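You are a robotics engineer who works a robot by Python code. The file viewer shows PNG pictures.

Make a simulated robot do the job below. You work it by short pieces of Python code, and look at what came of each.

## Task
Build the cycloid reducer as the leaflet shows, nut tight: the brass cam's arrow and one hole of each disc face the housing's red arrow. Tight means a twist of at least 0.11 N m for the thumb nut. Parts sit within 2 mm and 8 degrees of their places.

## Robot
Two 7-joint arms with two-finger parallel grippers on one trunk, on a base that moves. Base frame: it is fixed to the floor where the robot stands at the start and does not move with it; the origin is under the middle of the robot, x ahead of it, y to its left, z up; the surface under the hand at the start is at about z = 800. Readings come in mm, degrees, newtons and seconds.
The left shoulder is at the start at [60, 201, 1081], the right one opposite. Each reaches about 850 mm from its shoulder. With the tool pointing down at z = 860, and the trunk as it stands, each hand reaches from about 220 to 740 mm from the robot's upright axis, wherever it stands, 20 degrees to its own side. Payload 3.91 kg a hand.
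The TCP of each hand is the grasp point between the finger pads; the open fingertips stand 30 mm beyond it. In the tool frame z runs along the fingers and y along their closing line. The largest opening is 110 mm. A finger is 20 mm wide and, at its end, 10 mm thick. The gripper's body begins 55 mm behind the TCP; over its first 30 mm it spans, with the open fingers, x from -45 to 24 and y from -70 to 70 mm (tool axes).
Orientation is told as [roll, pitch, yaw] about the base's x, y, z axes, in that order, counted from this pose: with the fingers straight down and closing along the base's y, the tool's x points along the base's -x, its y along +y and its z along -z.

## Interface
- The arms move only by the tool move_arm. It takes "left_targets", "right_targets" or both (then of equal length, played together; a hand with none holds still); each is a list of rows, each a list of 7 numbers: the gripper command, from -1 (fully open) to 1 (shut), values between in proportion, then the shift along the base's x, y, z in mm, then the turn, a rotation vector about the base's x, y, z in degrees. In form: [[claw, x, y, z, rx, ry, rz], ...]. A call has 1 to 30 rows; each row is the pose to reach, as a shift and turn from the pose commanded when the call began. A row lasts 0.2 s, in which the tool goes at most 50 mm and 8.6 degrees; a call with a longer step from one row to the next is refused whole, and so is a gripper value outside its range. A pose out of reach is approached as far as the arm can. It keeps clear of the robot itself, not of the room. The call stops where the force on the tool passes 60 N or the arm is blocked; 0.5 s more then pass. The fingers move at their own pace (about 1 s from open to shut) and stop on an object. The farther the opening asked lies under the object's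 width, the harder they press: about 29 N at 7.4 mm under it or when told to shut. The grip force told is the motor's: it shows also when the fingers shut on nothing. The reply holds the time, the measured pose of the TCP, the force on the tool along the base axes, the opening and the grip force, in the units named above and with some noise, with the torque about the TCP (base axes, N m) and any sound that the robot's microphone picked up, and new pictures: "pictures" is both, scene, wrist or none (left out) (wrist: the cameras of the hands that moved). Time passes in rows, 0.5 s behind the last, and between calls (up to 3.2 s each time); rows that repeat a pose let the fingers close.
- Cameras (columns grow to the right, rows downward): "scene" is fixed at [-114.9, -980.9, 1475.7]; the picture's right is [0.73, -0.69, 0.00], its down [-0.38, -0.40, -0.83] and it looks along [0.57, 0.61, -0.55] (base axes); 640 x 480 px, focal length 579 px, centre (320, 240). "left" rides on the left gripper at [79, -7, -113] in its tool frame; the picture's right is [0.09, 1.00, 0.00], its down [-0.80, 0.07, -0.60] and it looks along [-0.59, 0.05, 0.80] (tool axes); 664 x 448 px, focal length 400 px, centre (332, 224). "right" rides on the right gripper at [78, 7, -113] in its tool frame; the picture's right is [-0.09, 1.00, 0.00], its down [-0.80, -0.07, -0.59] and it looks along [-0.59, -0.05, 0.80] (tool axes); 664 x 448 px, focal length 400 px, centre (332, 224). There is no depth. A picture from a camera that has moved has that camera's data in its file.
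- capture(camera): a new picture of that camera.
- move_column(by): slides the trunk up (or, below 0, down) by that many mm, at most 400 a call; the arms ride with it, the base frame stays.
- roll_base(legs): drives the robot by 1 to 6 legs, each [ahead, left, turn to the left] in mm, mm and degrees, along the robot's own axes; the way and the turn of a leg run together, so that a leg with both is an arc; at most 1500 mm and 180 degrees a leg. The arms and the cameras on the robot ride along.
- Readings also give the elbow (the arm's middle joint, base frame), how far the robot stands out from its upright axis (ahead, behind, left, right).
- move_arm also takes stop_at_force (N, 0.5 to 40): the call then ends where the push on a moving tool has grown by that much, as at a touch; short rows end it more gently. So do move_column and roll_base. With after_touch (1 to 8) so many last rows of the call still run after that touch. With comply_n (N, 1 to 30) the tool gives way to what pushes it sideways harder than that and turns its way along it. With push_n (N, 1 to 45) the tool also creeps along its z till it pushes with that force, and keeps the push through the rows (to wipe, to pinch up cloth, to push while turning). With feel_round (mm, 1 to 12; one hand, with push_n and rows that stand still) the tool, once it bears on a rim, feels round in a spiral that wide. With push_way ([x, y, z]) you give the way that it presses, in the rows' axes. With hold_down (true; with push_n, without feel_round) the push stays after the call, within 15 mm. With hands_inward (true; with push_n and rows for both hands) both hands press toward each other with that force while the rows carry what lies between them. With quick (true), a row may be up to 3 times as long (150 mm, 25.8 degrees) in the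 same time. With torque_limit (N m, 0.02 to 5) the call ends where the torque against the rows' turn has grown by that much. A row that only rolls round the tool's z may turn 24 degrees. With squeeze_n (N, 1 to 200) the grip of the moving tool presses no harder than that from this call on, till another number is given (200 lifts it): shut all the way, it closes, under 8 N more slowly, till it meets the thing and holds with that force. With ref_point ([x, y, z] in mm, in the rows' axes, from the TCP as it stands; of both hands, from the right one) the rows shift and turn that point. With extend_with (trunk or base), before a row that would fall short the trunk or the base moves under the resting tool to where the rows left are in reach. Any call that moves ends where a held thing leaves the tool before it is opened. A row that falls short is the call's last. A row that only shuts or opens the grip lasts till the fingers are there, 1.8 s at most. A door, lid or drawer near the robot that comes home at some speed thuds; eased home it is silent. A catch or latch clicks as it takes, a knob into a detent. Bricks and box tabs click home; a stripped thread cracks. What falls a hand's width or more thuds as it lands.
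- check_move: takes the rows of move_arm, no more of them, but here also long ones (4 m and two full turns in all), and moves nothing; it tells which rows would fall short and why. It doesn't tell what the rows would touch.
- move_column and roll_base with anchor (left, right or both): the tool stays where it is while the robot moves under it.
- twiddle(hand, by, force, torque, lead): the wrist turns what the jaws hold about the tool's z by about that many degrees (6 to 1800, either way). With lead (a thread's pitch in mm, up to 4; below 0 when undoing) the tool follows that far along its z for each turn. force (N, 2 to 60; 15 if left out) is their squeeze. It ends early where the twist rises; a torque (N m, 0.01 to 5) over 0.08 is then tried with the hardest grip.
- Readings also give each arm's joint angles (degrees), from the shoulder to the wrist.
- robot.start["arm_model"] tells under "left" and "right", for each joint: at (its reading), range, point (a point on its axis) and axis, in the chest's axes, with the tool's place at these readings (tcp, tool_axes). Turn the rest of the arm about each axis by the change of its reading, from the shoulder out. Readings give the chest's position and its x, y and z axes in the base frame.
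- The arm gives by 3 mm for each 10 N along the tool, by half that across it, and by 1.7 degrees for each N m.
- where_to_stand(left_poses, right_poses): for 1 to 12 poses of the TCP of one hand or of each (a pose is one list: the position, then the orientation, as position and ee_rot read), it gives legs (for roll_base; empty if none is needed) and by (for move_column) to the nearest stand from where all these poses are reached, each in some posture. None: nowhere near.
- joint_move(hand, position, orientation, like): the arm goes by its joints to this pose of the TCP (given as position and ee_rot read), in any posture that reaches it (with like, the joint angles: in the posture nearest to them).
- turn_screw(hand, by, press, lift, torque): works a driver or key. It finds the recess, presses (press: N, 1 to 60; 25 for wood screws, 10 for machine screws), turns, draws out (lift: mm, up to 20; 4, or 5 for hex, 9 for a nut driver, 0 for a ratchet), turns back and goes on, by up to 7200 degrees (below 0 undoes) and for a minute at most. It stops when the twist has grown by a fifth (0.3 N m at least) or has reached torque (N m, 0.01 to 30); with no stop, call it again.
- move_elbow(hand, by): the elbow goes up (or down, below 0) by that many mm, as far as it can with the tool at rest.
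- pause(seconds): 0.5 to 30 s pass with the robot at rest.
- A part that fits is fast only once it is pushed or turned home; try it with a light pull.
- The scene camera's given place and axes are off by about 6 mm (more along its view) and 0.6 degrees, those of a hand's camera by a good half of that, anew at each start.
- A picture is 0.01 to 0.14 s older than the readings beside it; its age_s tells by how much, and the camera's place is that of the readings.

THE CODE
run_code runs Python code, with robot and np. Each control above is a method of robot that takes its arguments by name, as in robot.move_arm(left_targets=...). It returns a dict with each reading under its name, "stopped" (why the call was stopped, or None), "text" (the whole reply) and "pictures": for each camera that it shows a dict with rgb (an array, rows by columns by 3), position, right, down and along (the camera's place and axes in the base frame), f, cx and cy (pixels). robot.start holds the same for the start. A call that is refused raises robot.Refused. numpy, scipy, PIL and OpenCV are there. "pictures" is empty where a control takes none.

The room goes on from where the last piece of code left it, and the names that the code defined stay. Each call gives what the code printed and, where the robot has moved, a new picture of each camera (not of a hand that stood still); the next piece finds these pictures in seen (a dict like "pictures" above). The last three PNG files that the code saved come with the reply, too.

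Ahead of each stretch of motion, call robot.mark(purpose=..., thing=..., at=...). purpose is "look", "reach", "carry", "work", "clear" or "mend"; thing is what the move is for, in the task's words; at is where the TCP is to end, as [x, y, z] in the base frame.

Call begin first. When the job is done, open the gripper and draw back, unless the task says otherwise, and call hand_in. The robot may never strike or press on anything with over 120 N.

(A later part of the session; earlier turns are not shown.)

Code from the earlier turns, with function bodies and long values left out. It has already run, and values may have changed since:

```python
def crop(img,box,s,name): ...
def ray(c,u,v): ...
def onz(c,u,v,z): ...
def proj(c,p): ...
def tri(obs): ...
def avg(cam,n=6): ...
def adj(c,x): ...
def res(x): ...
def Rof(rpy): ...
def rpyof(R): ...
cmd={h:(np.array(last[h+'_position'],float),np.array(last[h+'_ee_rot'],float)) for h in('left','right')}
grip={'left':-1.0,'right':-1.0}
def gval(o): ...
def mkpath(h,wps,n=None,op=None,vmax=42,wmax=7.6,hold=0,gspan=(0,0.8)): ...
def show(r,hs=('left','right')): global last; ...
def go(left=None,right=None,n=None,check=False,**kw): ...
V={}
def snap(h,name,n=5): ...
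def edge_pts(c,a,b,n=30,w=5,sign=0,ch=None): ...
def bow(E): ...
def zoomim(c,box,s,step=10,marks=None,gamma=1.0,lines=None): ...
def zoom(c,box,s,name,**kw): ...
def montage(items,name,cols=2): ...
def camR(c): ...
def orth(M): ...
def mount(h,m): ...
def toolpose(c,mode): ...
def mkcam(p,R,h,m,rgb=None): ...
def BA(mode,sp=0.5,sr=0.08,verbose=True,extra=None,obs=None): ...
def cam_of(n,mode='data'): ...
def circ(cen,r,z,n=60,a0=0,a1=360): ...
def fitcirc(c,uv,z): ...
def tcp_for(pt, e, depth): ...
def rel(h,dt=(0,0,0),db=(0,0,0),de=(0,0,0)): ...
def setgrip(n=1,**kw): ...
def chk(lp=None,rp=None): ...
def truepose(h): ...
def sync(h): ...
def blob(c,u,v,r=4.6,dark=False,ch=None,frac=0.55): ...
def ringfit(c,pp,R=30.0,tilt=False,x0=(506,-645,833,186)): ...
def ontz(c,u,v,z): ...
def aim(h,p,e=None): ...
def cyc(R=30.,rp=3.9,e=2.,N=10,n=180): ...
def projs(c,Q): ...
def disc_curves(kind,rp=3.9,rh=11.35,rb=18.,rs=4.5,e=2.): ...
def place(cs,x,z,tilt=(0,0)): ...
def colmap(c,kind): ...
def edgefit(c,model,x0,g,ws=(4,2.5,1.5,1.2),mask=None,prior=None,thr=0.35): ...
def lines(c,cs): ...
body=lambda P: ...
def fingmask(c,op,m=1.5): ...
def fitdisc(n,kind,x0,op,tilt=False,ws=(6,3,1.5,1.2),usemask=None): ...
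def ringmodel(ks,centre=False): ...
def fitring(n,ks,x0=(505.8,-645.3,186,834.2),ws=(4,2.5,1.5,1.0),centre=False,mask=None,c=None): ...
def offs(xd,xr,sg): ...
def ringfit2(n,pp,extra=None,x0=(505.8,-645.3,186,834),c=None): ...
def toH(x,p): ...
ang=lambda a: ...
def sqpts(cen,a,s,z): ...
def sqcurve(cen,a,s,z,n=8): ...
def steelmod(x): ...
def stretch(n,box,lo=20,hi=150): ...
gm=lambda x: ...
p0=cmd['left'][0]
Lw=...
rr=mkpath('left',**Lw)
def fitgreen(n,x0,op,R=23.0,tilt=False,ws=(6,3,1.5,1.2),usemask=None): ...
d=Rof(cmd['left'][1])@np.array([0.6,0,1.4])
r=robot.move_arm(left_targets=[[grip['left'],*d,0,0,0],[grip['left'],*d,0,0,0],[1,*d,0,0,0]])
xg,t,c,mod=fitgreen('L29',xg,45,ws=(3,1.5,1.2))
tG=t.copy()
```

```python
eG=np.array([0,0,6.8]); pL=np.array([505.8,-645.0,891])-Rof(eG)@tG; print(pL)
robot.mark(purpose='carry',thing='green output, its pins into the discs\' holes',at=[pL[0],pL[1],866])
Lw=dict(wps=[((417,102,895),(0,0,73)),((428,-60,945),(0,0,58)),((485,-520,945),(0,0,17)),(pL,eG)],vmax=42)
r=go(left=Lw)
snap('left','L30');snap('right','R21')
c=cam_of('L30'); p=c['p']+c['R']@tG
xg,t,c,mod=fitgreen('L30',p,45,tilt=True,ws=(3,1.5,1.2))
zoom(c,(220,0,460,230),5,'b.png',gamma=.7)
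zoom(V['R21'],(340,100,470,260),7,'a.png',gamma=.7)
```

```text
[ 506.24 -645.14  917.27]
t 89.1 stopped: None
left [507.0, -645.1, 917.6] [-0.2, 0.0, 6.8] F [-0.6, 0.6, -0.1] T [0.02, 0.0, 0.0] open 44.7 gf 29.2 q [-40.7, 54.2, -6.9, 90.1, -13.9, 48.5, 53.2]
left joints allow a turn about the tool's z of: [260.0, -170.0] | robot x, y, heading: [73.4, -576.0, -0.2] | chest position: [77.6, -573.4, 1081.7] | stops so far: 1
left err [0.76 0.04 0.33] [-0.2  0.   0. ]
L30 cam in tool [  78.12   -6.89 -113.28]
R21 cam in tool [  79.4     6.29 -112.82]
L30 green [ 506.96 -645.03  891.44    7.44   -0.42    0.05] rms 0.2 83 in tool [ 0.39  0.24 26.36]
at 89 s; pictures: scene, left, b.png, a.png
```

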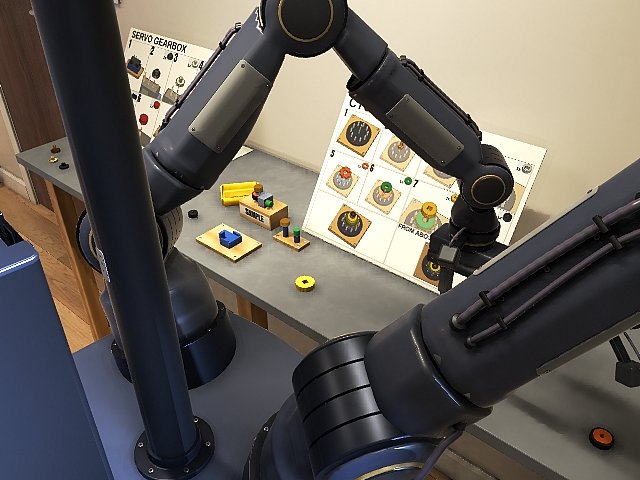

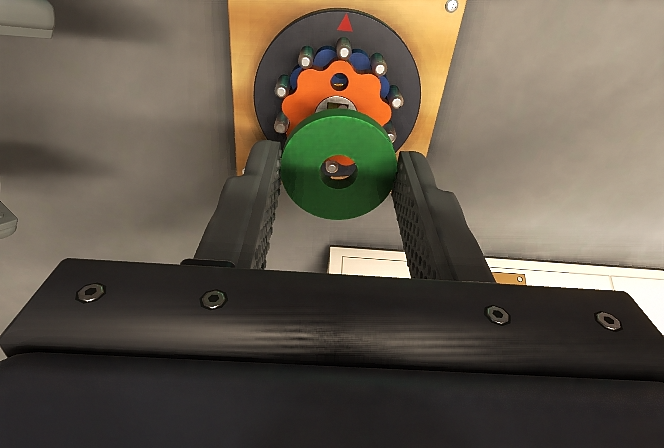

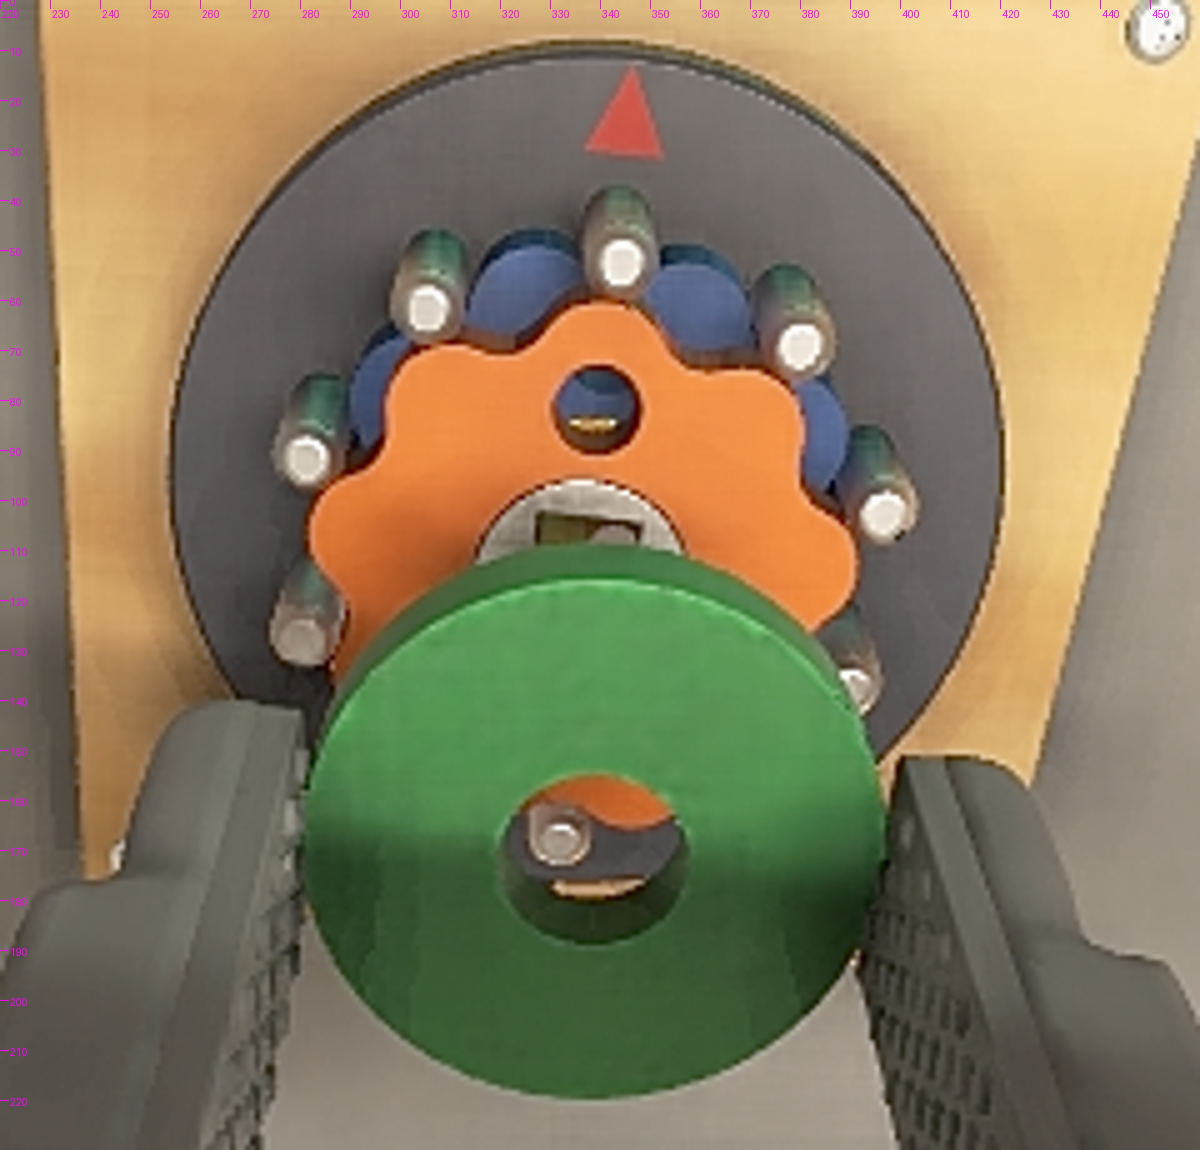

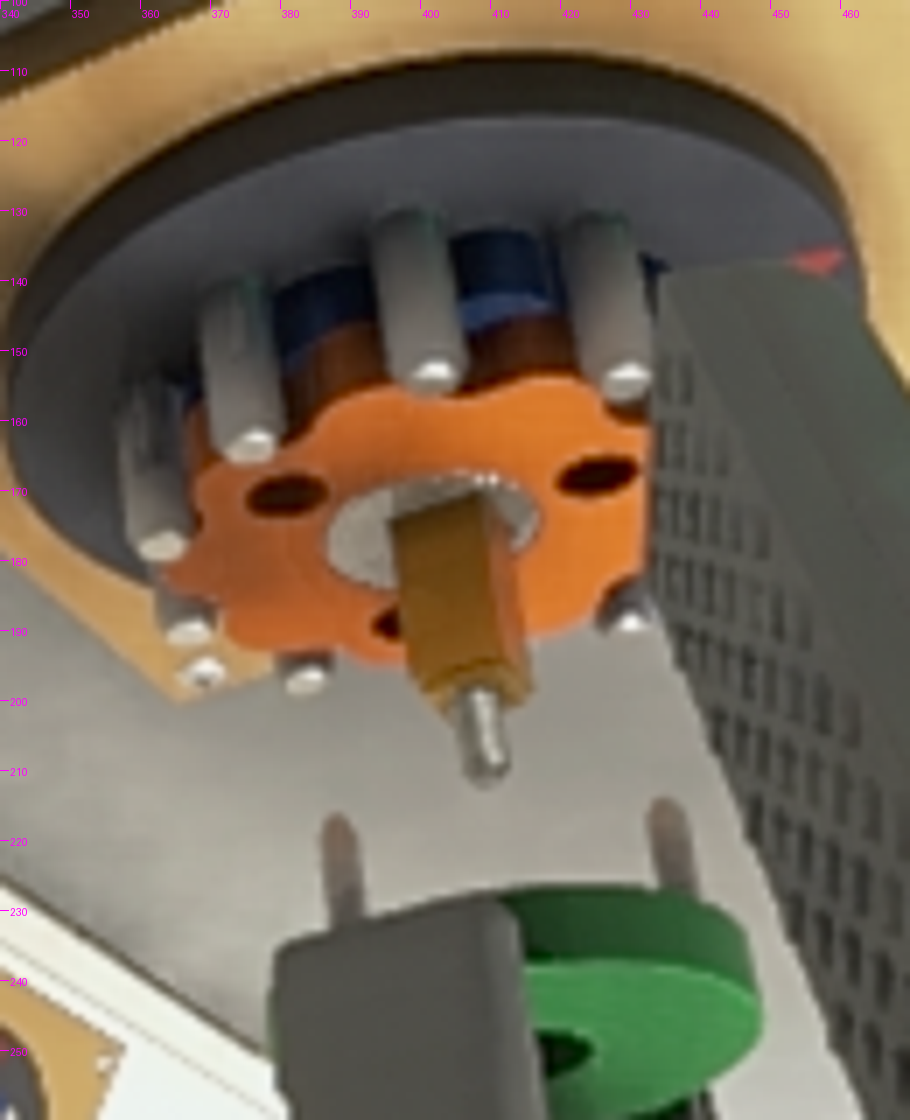

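```python
pp={0:(344.4,52),1:(380.4,68.6),2:(396.6,102.5),-1:(305.6,61.6),-2:(281.4,91.6),5:(332,167.6)}
xr=ringfit2('L30',pp); xr3,_=fitring('L30',[0,1,2,-1,-2],x0=xr)
xo,_,_,_=fitdisc('L30','orange',[xr[0]+2,xr[1]+.2,186.8,xr[3]-2],45,ws=(3,1.5,1.2),usemask=lambda P:P[:,1]<105); offs(xo,xr,-1)
c=cam_of('L30')
A,B_=[onz(c,u,v,xo[3]) for u,v in((326.8,102),(348.6,103.6))]; n_=np.array([(B_-A)[1],-(B_-A)[0],0]); n_/=np.linalg.norm(n_)
print('steel hole front edge',ang(B_-A),np.linalg.norm(B_-A),'centre',(A+B_)/2+n_*5.3)
print('green',xg[:3],'shift',xr[:2]-xg[:2],xr3[:2]-xg[:2],'top over ring',xg[2]-xr[3])
cr=cam_of('R21')
ppR={-1:(429.7,154),-2:(402,153.6),-3:(376.2,163.4),-4:(363.3,177.6),5:(367,190),4:(383.6,197),2:(429.8,189)}
xR=ringfit2('R21',ppR,[((0,0,27.3),(409.3,210.8))])
def HtoW(x,q): a=np.radians(x[2]); return np.array([x[0]+q[0]*np.cos(a)-q[1]*np.sin(a),x[1]+q[0]*np.sin(a)+q[1]*np.cos(a),x[3]+q[2]])
gH=toH(xr,xg[:3]); print('green in housing axes (left cam)',gH)
def gpins(x,gH,a0,L=22):
    return [np.array([HtoW(x,gH+[18*np.cos(np.radians(a0+k)),18*np.sin(np.radians(a0+k)),-z]) for z in(7.5,L)]) for k in(0,120,240)]
zoom(cr,(370,190,460,260),12,'a.png',gamma=.7,step=5,lines=[projs(cr,q) for q in gpins(xR,gH,-0.9)]+lines(cr,[circ(HtoW(xR,gH)[:2],23,HtoW(xR,gH)[2]-z) for z in(0,7.5)])+lines(cr,ringmodel(range(10),True)(np.r_[xR,2,1.4])))
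```

```text
L30 ring [ 505.37 -645.31  186.01  834.64] res [-0.   0.3 -0.3  0.3  0.3 -0.2 -0.1 -0.2  0.  -0.3  0.1  0.1] in tool [ 1.94  0.37 83.16]
L30 ring [ 505.61 -645.28  185.95  834.39    2.01    1.6 ] rms 0.25 98 in tool [ 1.71  0.37 83.41]
L30 orange [ 507.75 -645.51  186.82  832.54] rms 0.28 108 in tool [-0.4  -0.1  85.26] rel yaw 180.13
need shift [-0.39  0.41] turn -0.81 disc top over pin tops -2.1
steel hole front edge 97.2 10.963061993053248 centre [ 505.22 -645.75  832.54]
green [ 506.96 -645.03  891.44] shift [-1.59 -0.27] [-1.35 -0.25] top over ring 56.79654937725843
R21 ring [ 505.69 -645.45  185.95  832.96] res [-0.3  0.  -0.2  0.2 -0.2 -0.3  0.1 -0.4  0.1 -0.3  0.1 -0.2 -0.1  0.7  0.5  0.3] in tool [-67.44  45.44 133.49]
green in housing axes (left cam) [-1.61 -0.11 56.8 ]
at 89 s; pictures: a.png
```

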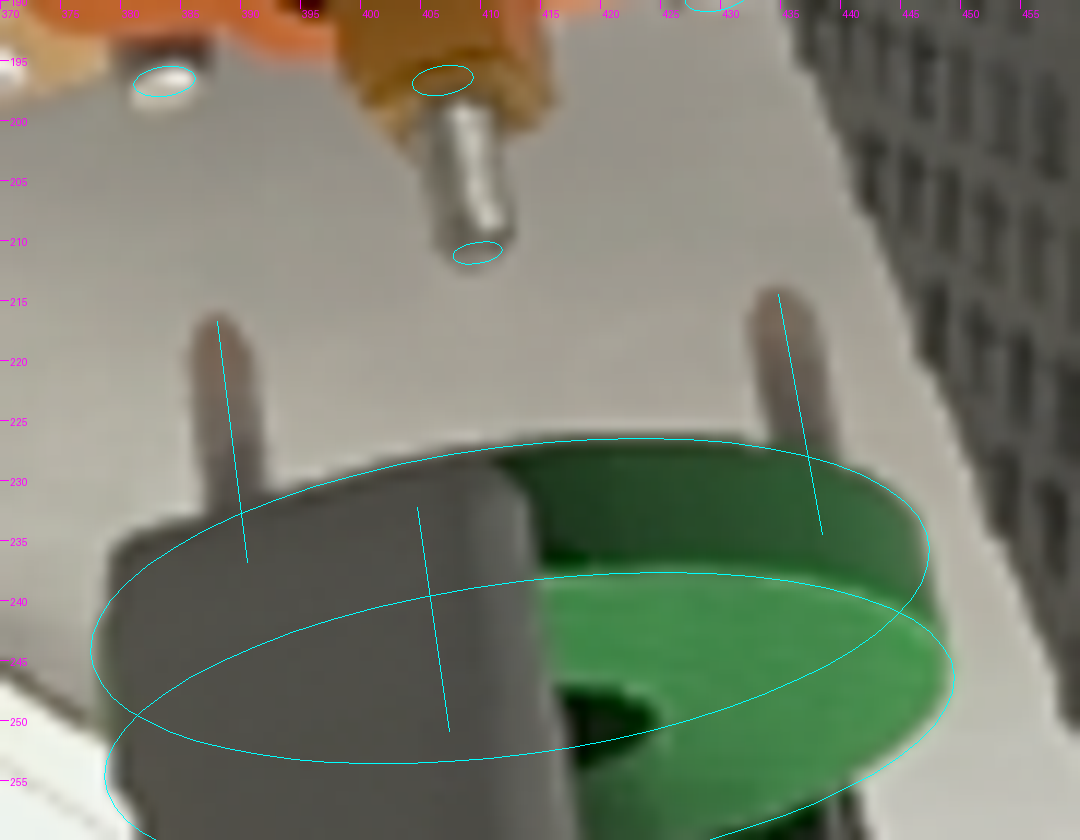

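```python
r=go(left=dict(wps=[rel('left',db=(-1.5,-0.3,-10),de=(0.15,0,1.0)),rel('left',db=(-1.5,-0.3,-30),de=(0.15,0,1.0))],vmax=5,hold=1),stop_at_force=4)
def greenlook(nl,nr):
    global xg,xr,xR,gH
    snap('left',nl);snap('right',nr)
    c=cam_of(nl); p=c['p']+c['R']@tG
    xg,t,c,mod=fitgreen(nl,p,45,tilt=True,ws=(3,1.5,1.2))
    xg,t,c,mod=fitgreen(nl,p,45,ws=(3,1.5,1.2))
    xr,rm=fitring(nl,[0,1,2,-1,-2],x0=xr)
    gH=toH(xr,xg[:3]); print('green in housing axes',gH,'shift',xr[:2]-xg[:2])
    zoom(c,(220,10,460,240),5,'b.png',gamma=.7,lines=lines(c,ringmodel([0,1,2,-1,-2],True)(xr)))
    cr=cam_of(nr)
    zoom(cr,(345,125,455,235),10,'a.png',gamma=.7,step=5,lines=[projs(cr,q) for q in gpins(xR,gH,0)]+lines(cr,[circ(HtoW(xR,gH)[:2],23,HtoW(xR,gH)[2]-z) for z in(0,7.5)])+lines(cr,ringmodel([-1,-2,-3,-4],True)(np.r_[xR,2,1.4])))
greenlook('L31','R22')
```

```text
t 91.2 stopped: None
left [504.7, -644.6, 887.8] [-0.1, 0.2, 7.6] F [0.2, 0.6, -1.0] T [0.0, -0.03, 0.01] open 44.7 gf 28.6 q [-40.3, 57.6, -7.5, 90.8, -13.9, 44.5, 54.3]
left joints allow a turn about the tool's z of: [260.0, -170.0] | robot x, y, heading: [73.4, -576.0, -0.2] | chest position: [77.6, -573.4, 1081.7] | stops so far: 1
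left err [-0.04  0.84  0.53] [-0.25  0.2  -0.2 ]
L31 cam in tool [  78.47   -8.44 -112.41]
R22 cam in tool [  79.48    6.39 -112.74]
L31 green [ 504.9  -646.17  860.98    7.47   -0.37    0.1 ] rms 0.27 80 in tool [ 0.36  0.24 26.39]
L31 green [ 504.97 -646.16  860.85    7.47] rms 0.25 80 in tool [ 0.28  0.24 26.52]
L31 ring [ 505.78 -646.08  186.01  834.1     1.97    1.6 ] rms 0.22 96 in tool [-0.56  0.28 53.28]
green in housing axes [ 0.81 -0.01 26.75] shift [0.8  0.07]
at 91 s; pictures: scene, left, b.png, a.png
```

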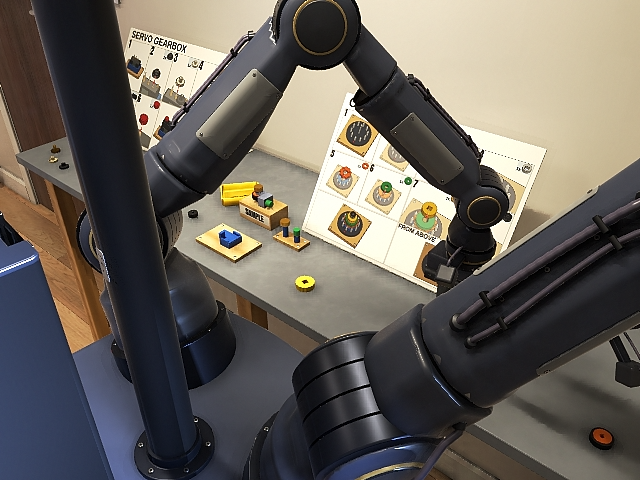

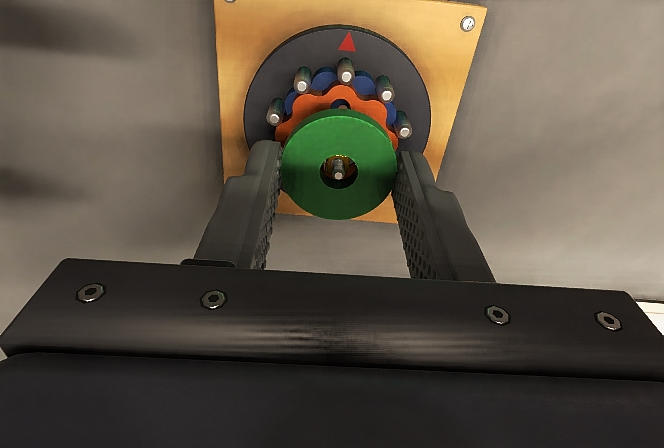

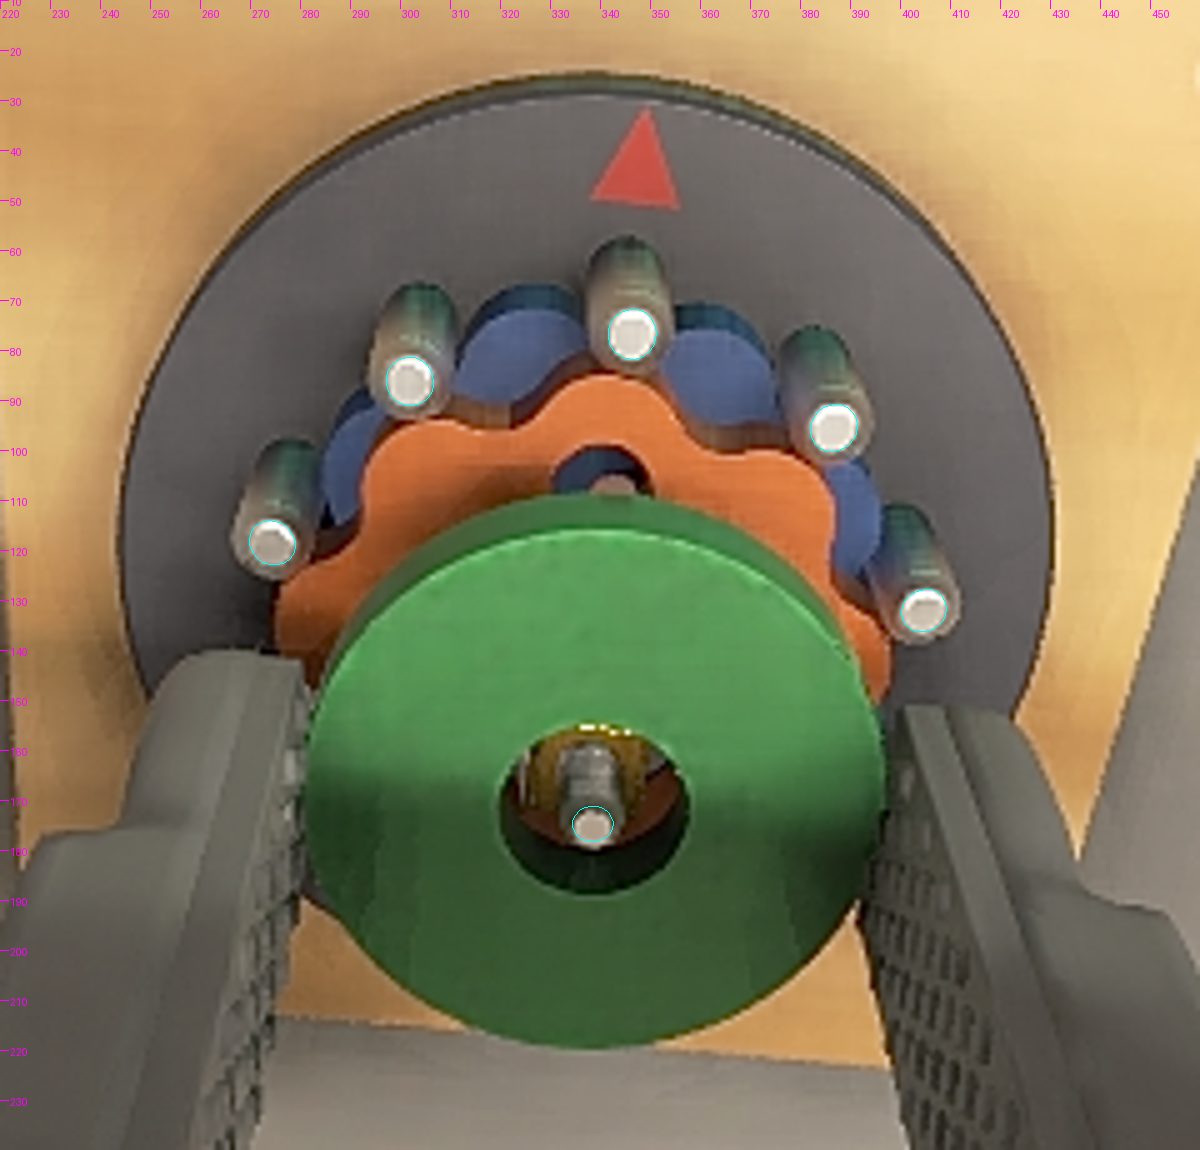

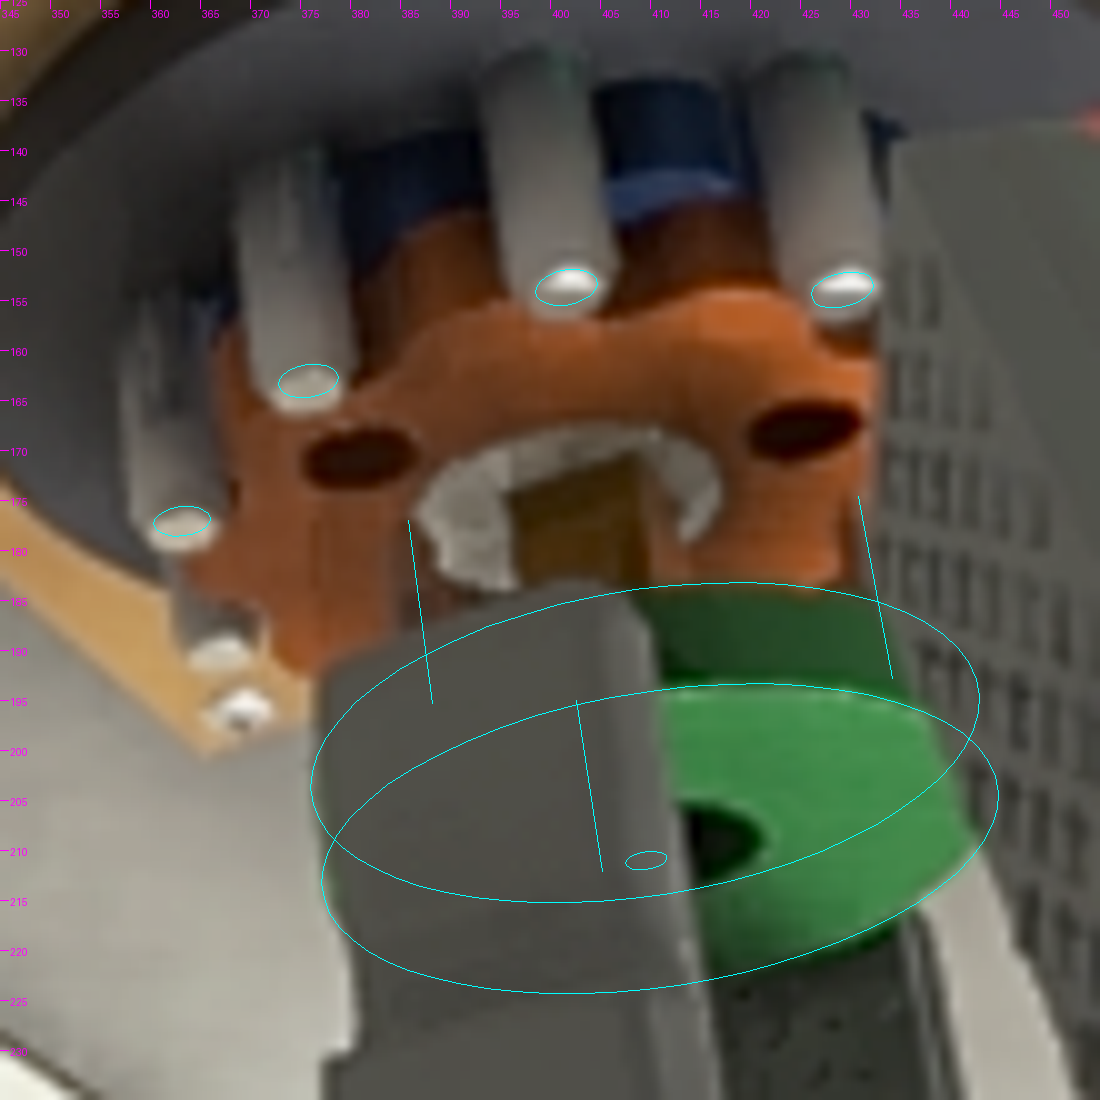

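```python
r=go(left=dict(wps=[rel('left',db=(0.75,-0.15,-0.5)),rel('left',db=(0.75,-0.15,-4)),rel('left',db=(0.75,-0.15,-23.5))],vmax=1.8),stop_at_force=4)
greenlook('L32','R23')
```

```text
t 94.8 stopped: stopped in row 15 (left hand): the force on the tool changed by as much as was asked; the commanded pose now lies on the row's line, as far along as the tool got
left [507.1, -644.7, 865.6] [-0.1, 0.2, 7.6] F [-0.1, -0.1, 0.5] T [-0.05, -0.03, 0.01] open 44.7 gf 29.0 q [-39.7, 60.2, -7.8, 90.4, -14.1, 42.1, 54.3]
left joints allow a turn about the tool's z of: [260.0, -170.0] | robot x, y, heading: [73.5, -576.0, -0.2] | chest position: [77.6, -573.4, 1081.6] | stops so far: 1 | stopped in row 15 (left hand): the force on the tool changed by as much as was asked; the commanded pose now lies on the row's line, as far along as the tool got
left err [0. 0. 0.] [0. 0. 0.]
L32 cam in tool [  79.44   -7.31 -115.01]
R23 cam in tool [  79.45    6.29 -112.73]
L32 green [ 505.95 -645.32  841.63    7.49   -0.52    0.39] rms 0.25 76 in tool [ 0.48  0.2  26.07]
L32 green [ 506.15 -645.28  841.22    7.5 ] rms 0.24 75 in tool [ 0.28  0.21 26.48]
L32 ring [ 505.37 -644.86  185.98  834.66    1.97    1.6 ] rms 0.28 86 in tool [ 0.98  0.75 33.04]
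green in housing axes [-0.74  0.5   6.56] shift [-0.79  0.42]
at 95 s; pictures: scene, left, b.png, a.png
```

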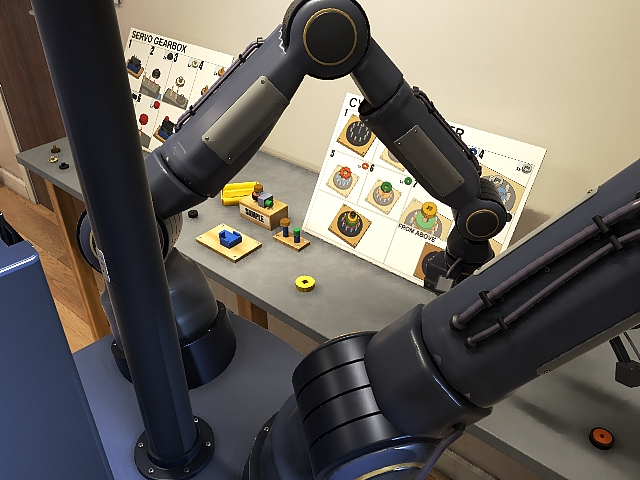

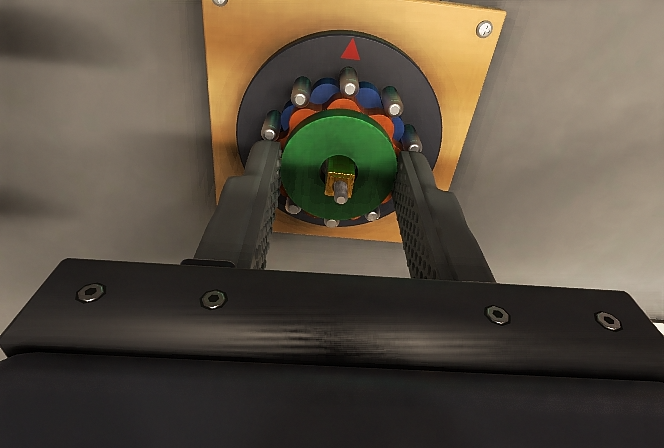

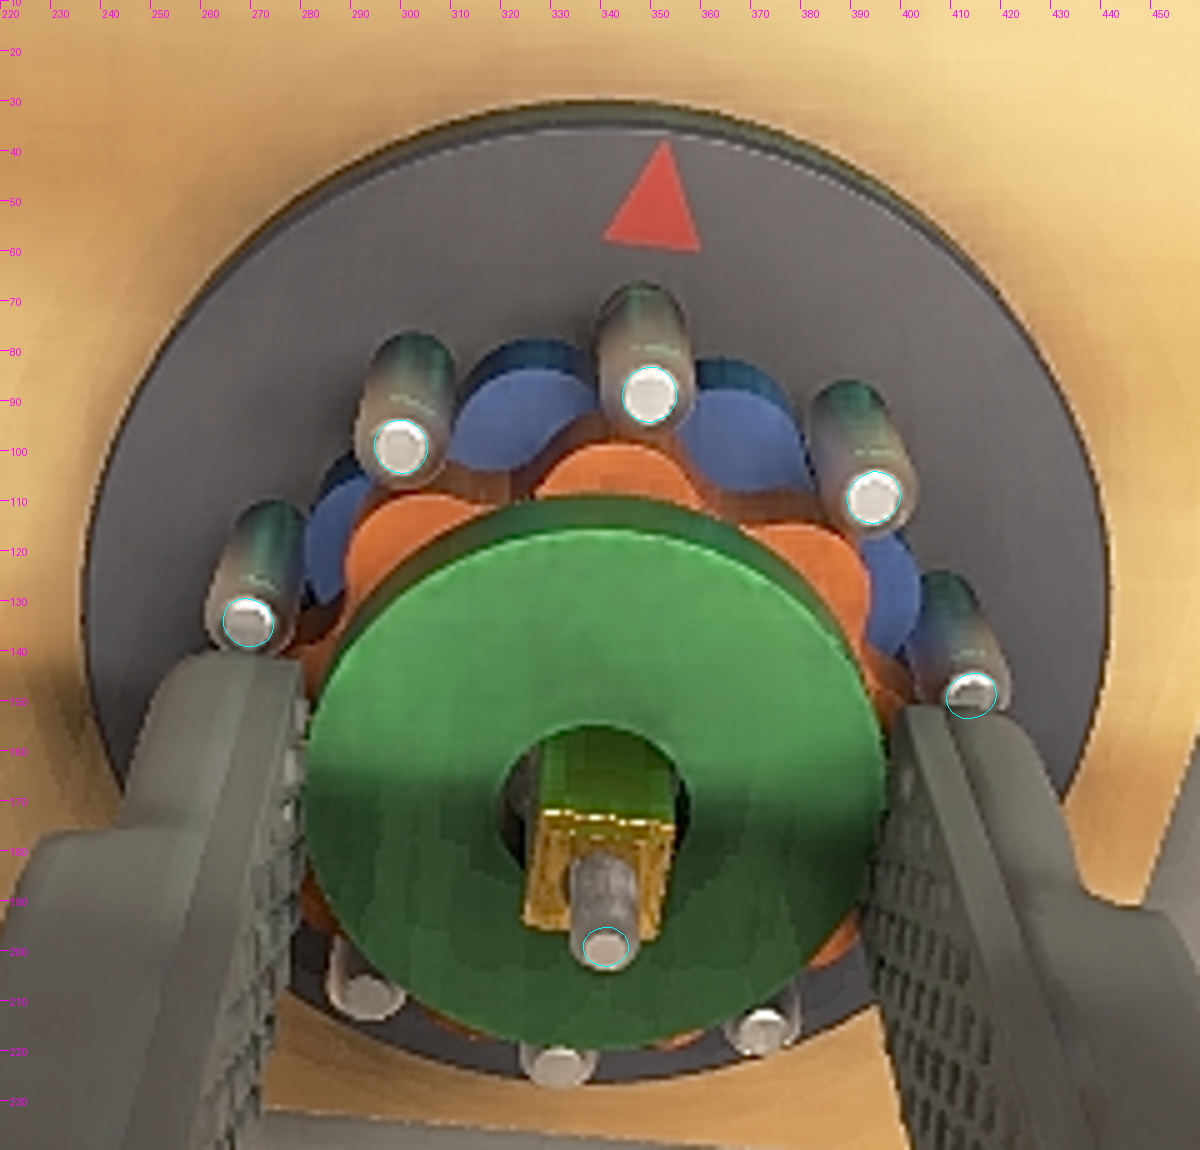

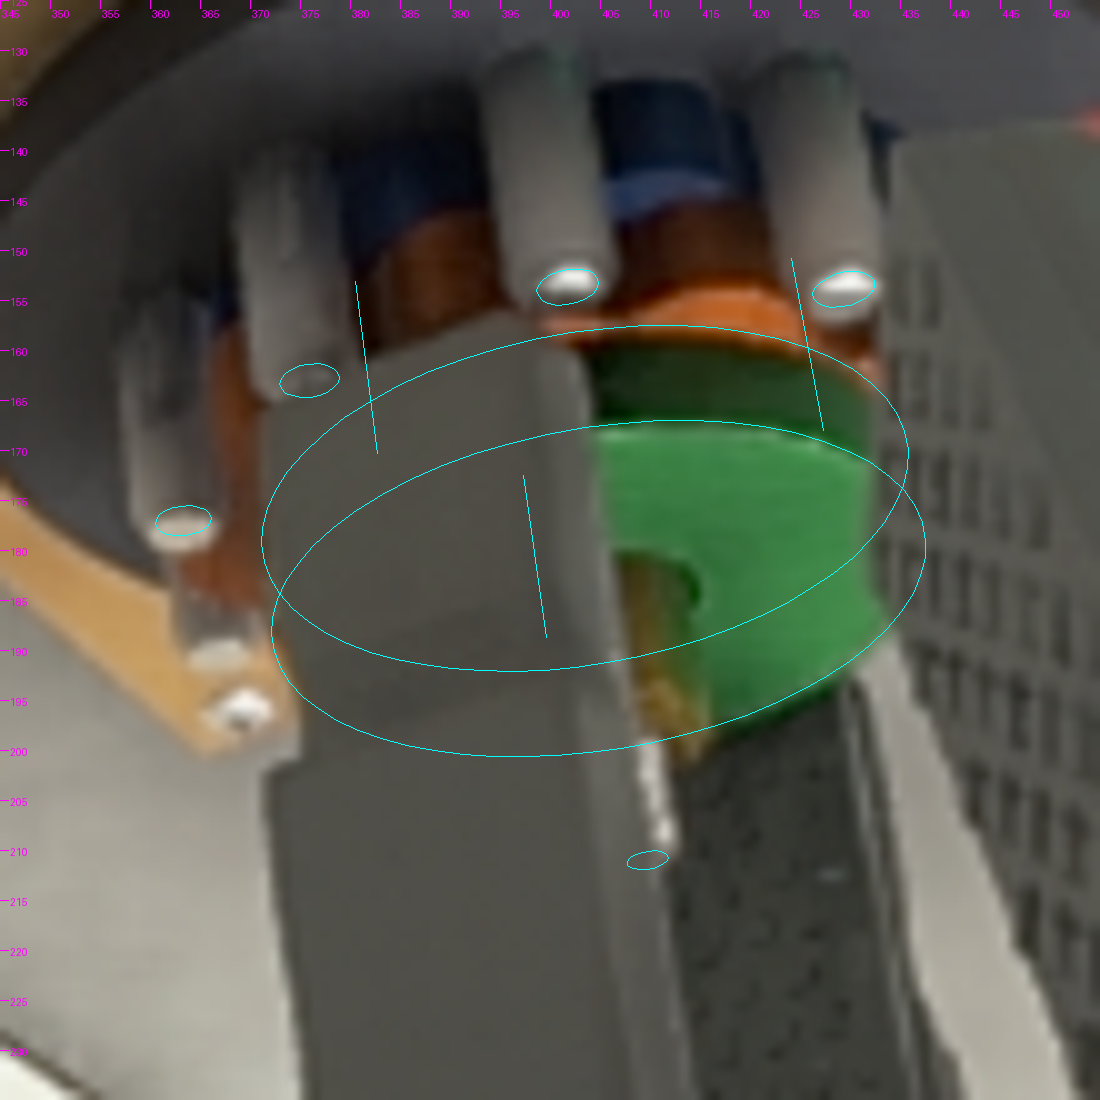

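```python
robot.mark(purpose='clear',thing='green output',at=[506,-645,866])
r=setgrip(left=54,n=2)
snap('left','L33');snap('right','R24')
xg,t,c,mod=fitgreen('L33',xg,54,tilt=True,ws=(5,3,1.5,1.2))
xg,t,c,mod=fitgreen('L33',xg,54,ws=(3,1.5,1.2))
xr,rm=fitring('L33',[0,1,2,-1,-2],x0=xr)
gH=toH(xr,xg[:3]); print('green in housing axes',gH)
zoom(c,(220,10,460,240),5,'b.png',gamma=.7)
cr=cam_of('R24')
zoom(cr,(345,125,455,235),10,'a.png',gamma=.7,step=5,lines=lines(cr,[circ(HtoW(xR,gH)[:2],23,HtoW(xR,gH)[2]-z) for z in(0,7.5)]))
zoom(V['R0'],(235,82,282,128),20,'c.png',step=5)
```

```text
t 95.5 stopped: None
left [506.8, -644.4, 865.2] [0.0, 0.2, 7.6] F [-0.7, -0.2, -0.4] T [0.01, -0.02, 0.01] open 53.5 gf 0.0 q [-39.7, 60.2, -7.8, 90.5, -14.1, 42.1, 54.3]
left joints allow a turn about the tool's z of: [260.0, -170.0] | robot x, y, heading: [73.5, -576.0, -0.2] | chest position: [77.6, -573.4, 1081.7] | stops so far: 1
L33 cam in tool [  79.36   -7.32 -114.92]
R24 cam in tool [  79.45    6.29 -112.73]
L33 green [ 505.7  -644.88  840.83    7.49   -0.48   -0.1 ] rms 0.2 93 in tool [ 0.39  0.39 26.32]
L33 green [ 505.72 -644.89  840.81    7.49] rms 0.22 93 in tool [ 0.37  0.38 26.34]
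L33 ring [ 505.48 -644.92  186.    834.42    1.96    1.6 ] rms 0.25 88 in tool [ 0.59  0.39 32.74]
green in housing axes [-0.24 -0.01  6.4 ]
at 96 s; pictures: scene, left, b.png, a.png, c.png
```

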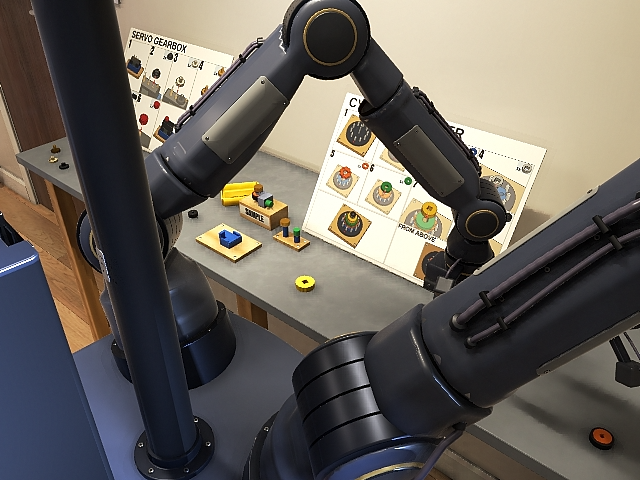

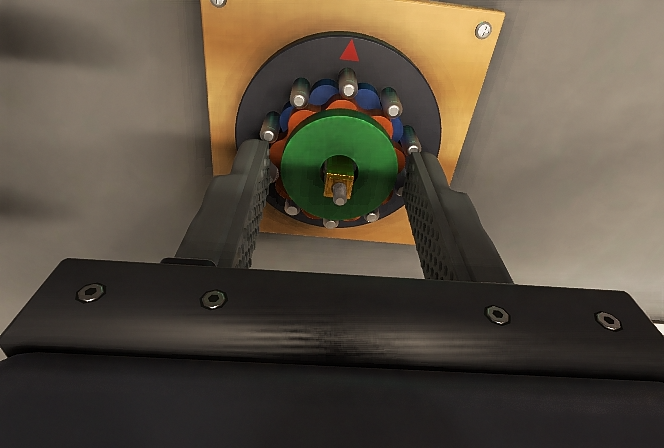

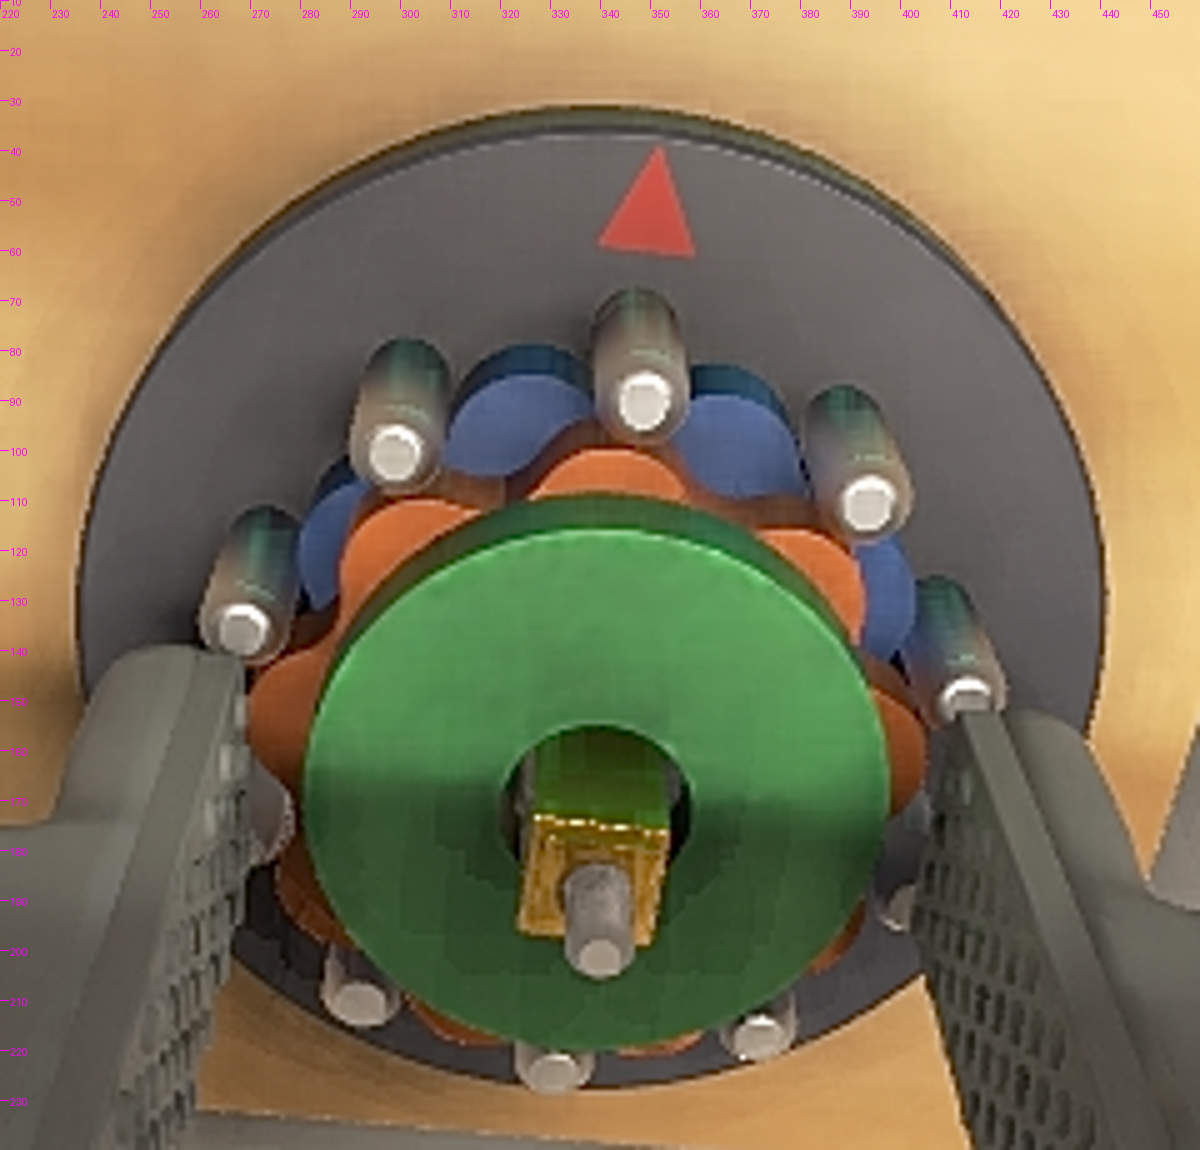

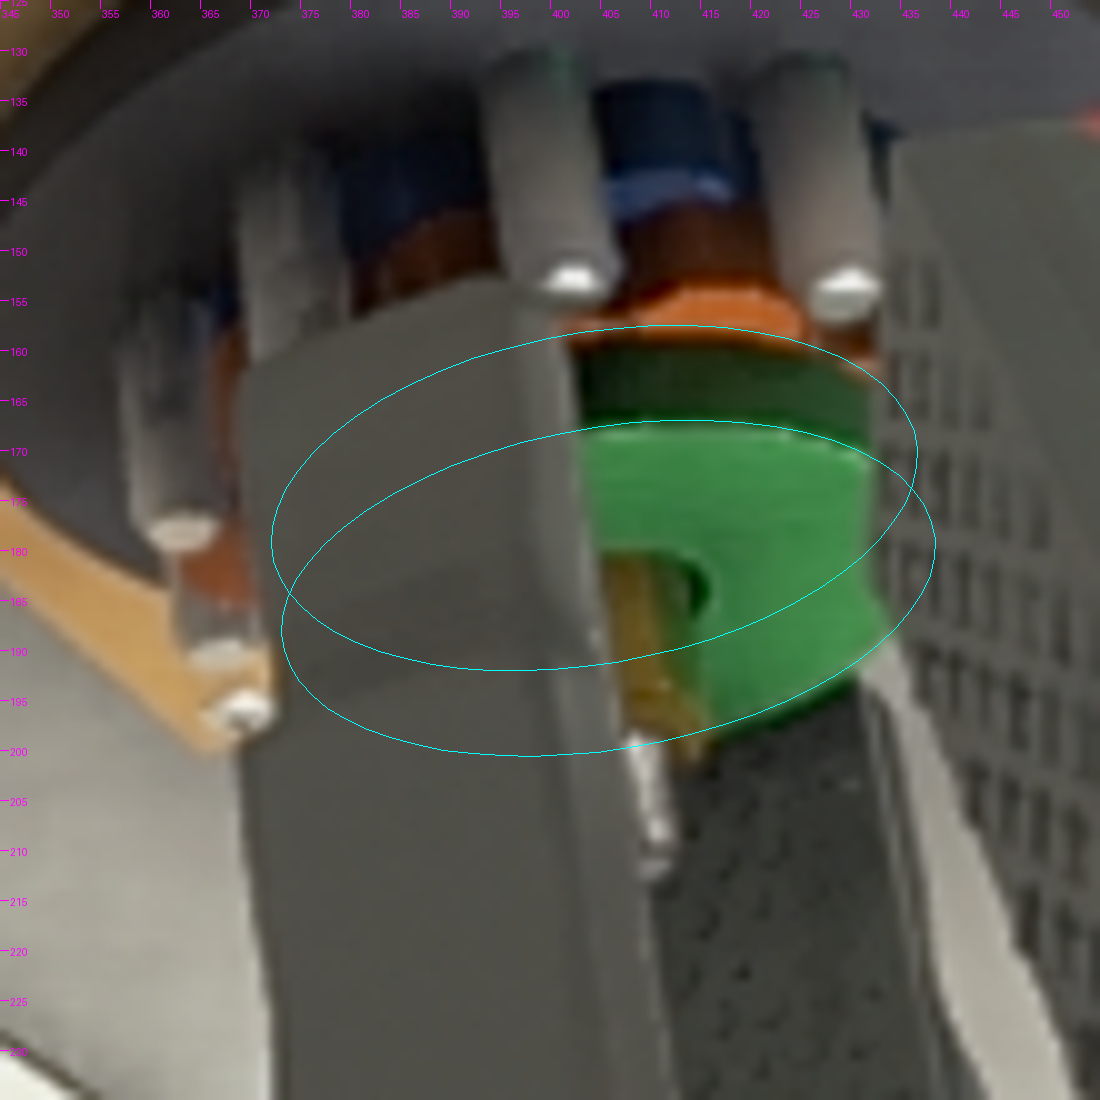

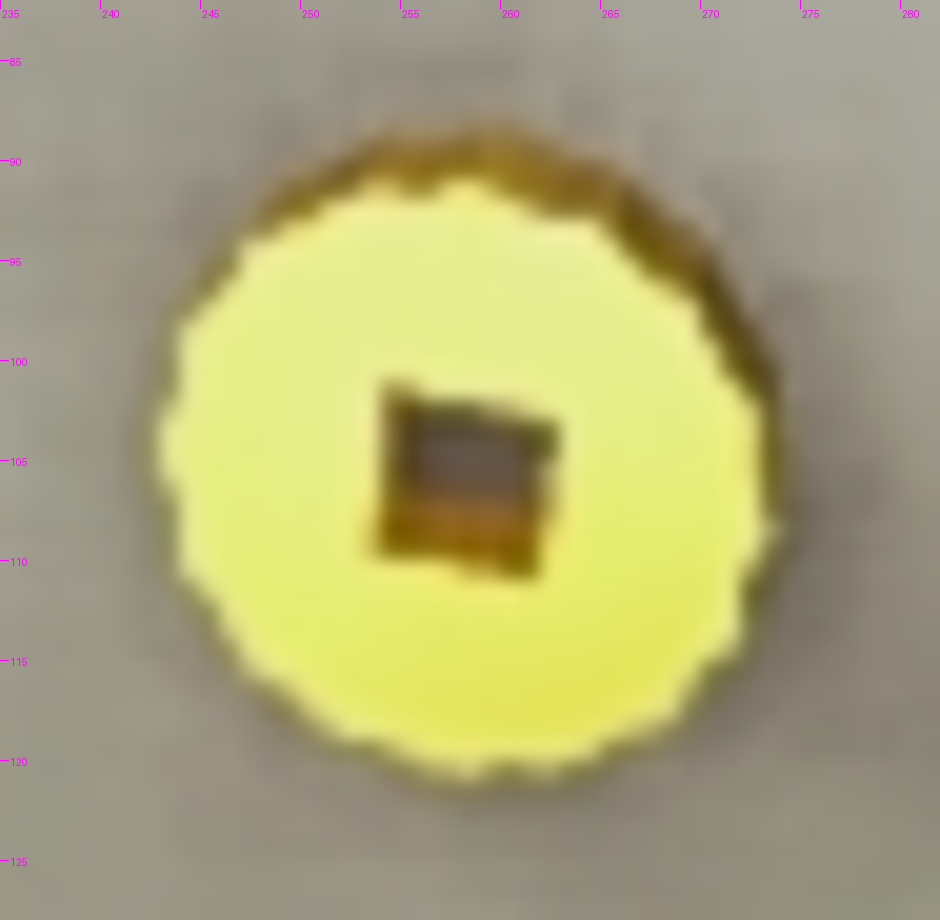

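```python
c=cam_of('R0'); T=[onz(c,u,v,810) for u,v in[(254.1,101),(263,103.2),(261.8,111),(253.7,109.6)]]
aa=[ang(T[(i+1)%4]-T[i])%90 for i in range(4)]; print(np.mean(T,0),aa)
ay=np.mean(aa)-90; print(ay)
cmd['left']=(np.array([505.9,-645.2,866.5]),np.array([0.0,0.1,7.6]))
p0=cmd['left'][0]
Lw=dict(wps=[(p0+[0,0,36],(0,0,7.6)),((480,-520,918),(0,0,0)),((448.5,-353,866),(0,0,ay))],op=50,vmax=38,gspan=(0.3,0.9))
rr=mkpath('left',**Lw); print(np.array(rr[:4]))
assert -30<ay<10
robot.mark(purpose='reach',thing='yellow knob',at=[448,-353,834])
r=go(left=Lw)
snap('left','L34');snap('right','R25')
zoom(V['L34'],(270,70,410,200),8,'b.png',gamma=.8,step=5)
zoom(V['R25'],(345,125,455,235),10,'a.png',gamma=.7,step=5)
```

```text
[ 447.55 -353.73  810.  ] [70.0, 70.3, 74.2, 75.4]
-17.525000000000006
[[ 0.02  0.    0.    8.09  0.   -0.02  0.  ]
 [ 0.02  0.    0.   30.37  0.01 -0.09  0.  ]
 [ 0.02 -1.31  6.21 40.83  0.01 -0.1  -0.33]
 [ 0.02 -7.29 34.67 46.44  0.01 -0.1  -1.91]]
t 99.1 stopped: None
left [448.4, -353.7, 865.2] [-0.1, -0.2, -17.2] F [0.5, 0.4, 0.2] T [-0.02, 0.04, -0.03] open 51.0 gf 0.1 q [-6.4, 33.9, -12.4, 122.9, -31.3, 25.6, 7.5]
left joints allow a turn about the tool's z of: [210.0, -250.0] | robot x, y, heading: [73.4, -576.0, -0.2] | chest position: [76.9, -573.7, 1081.0] | stops so far: 1
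left err [-0.1 -0.7 -0.8] [-0.1  -0.2   0.33]
L34 cam in tool [  77.33   -7.82 -113.56]
R25 cam in tool [  77.6     5.86 -114.46]
at 99 s; pictures: scene, left, b.png, a.png
```

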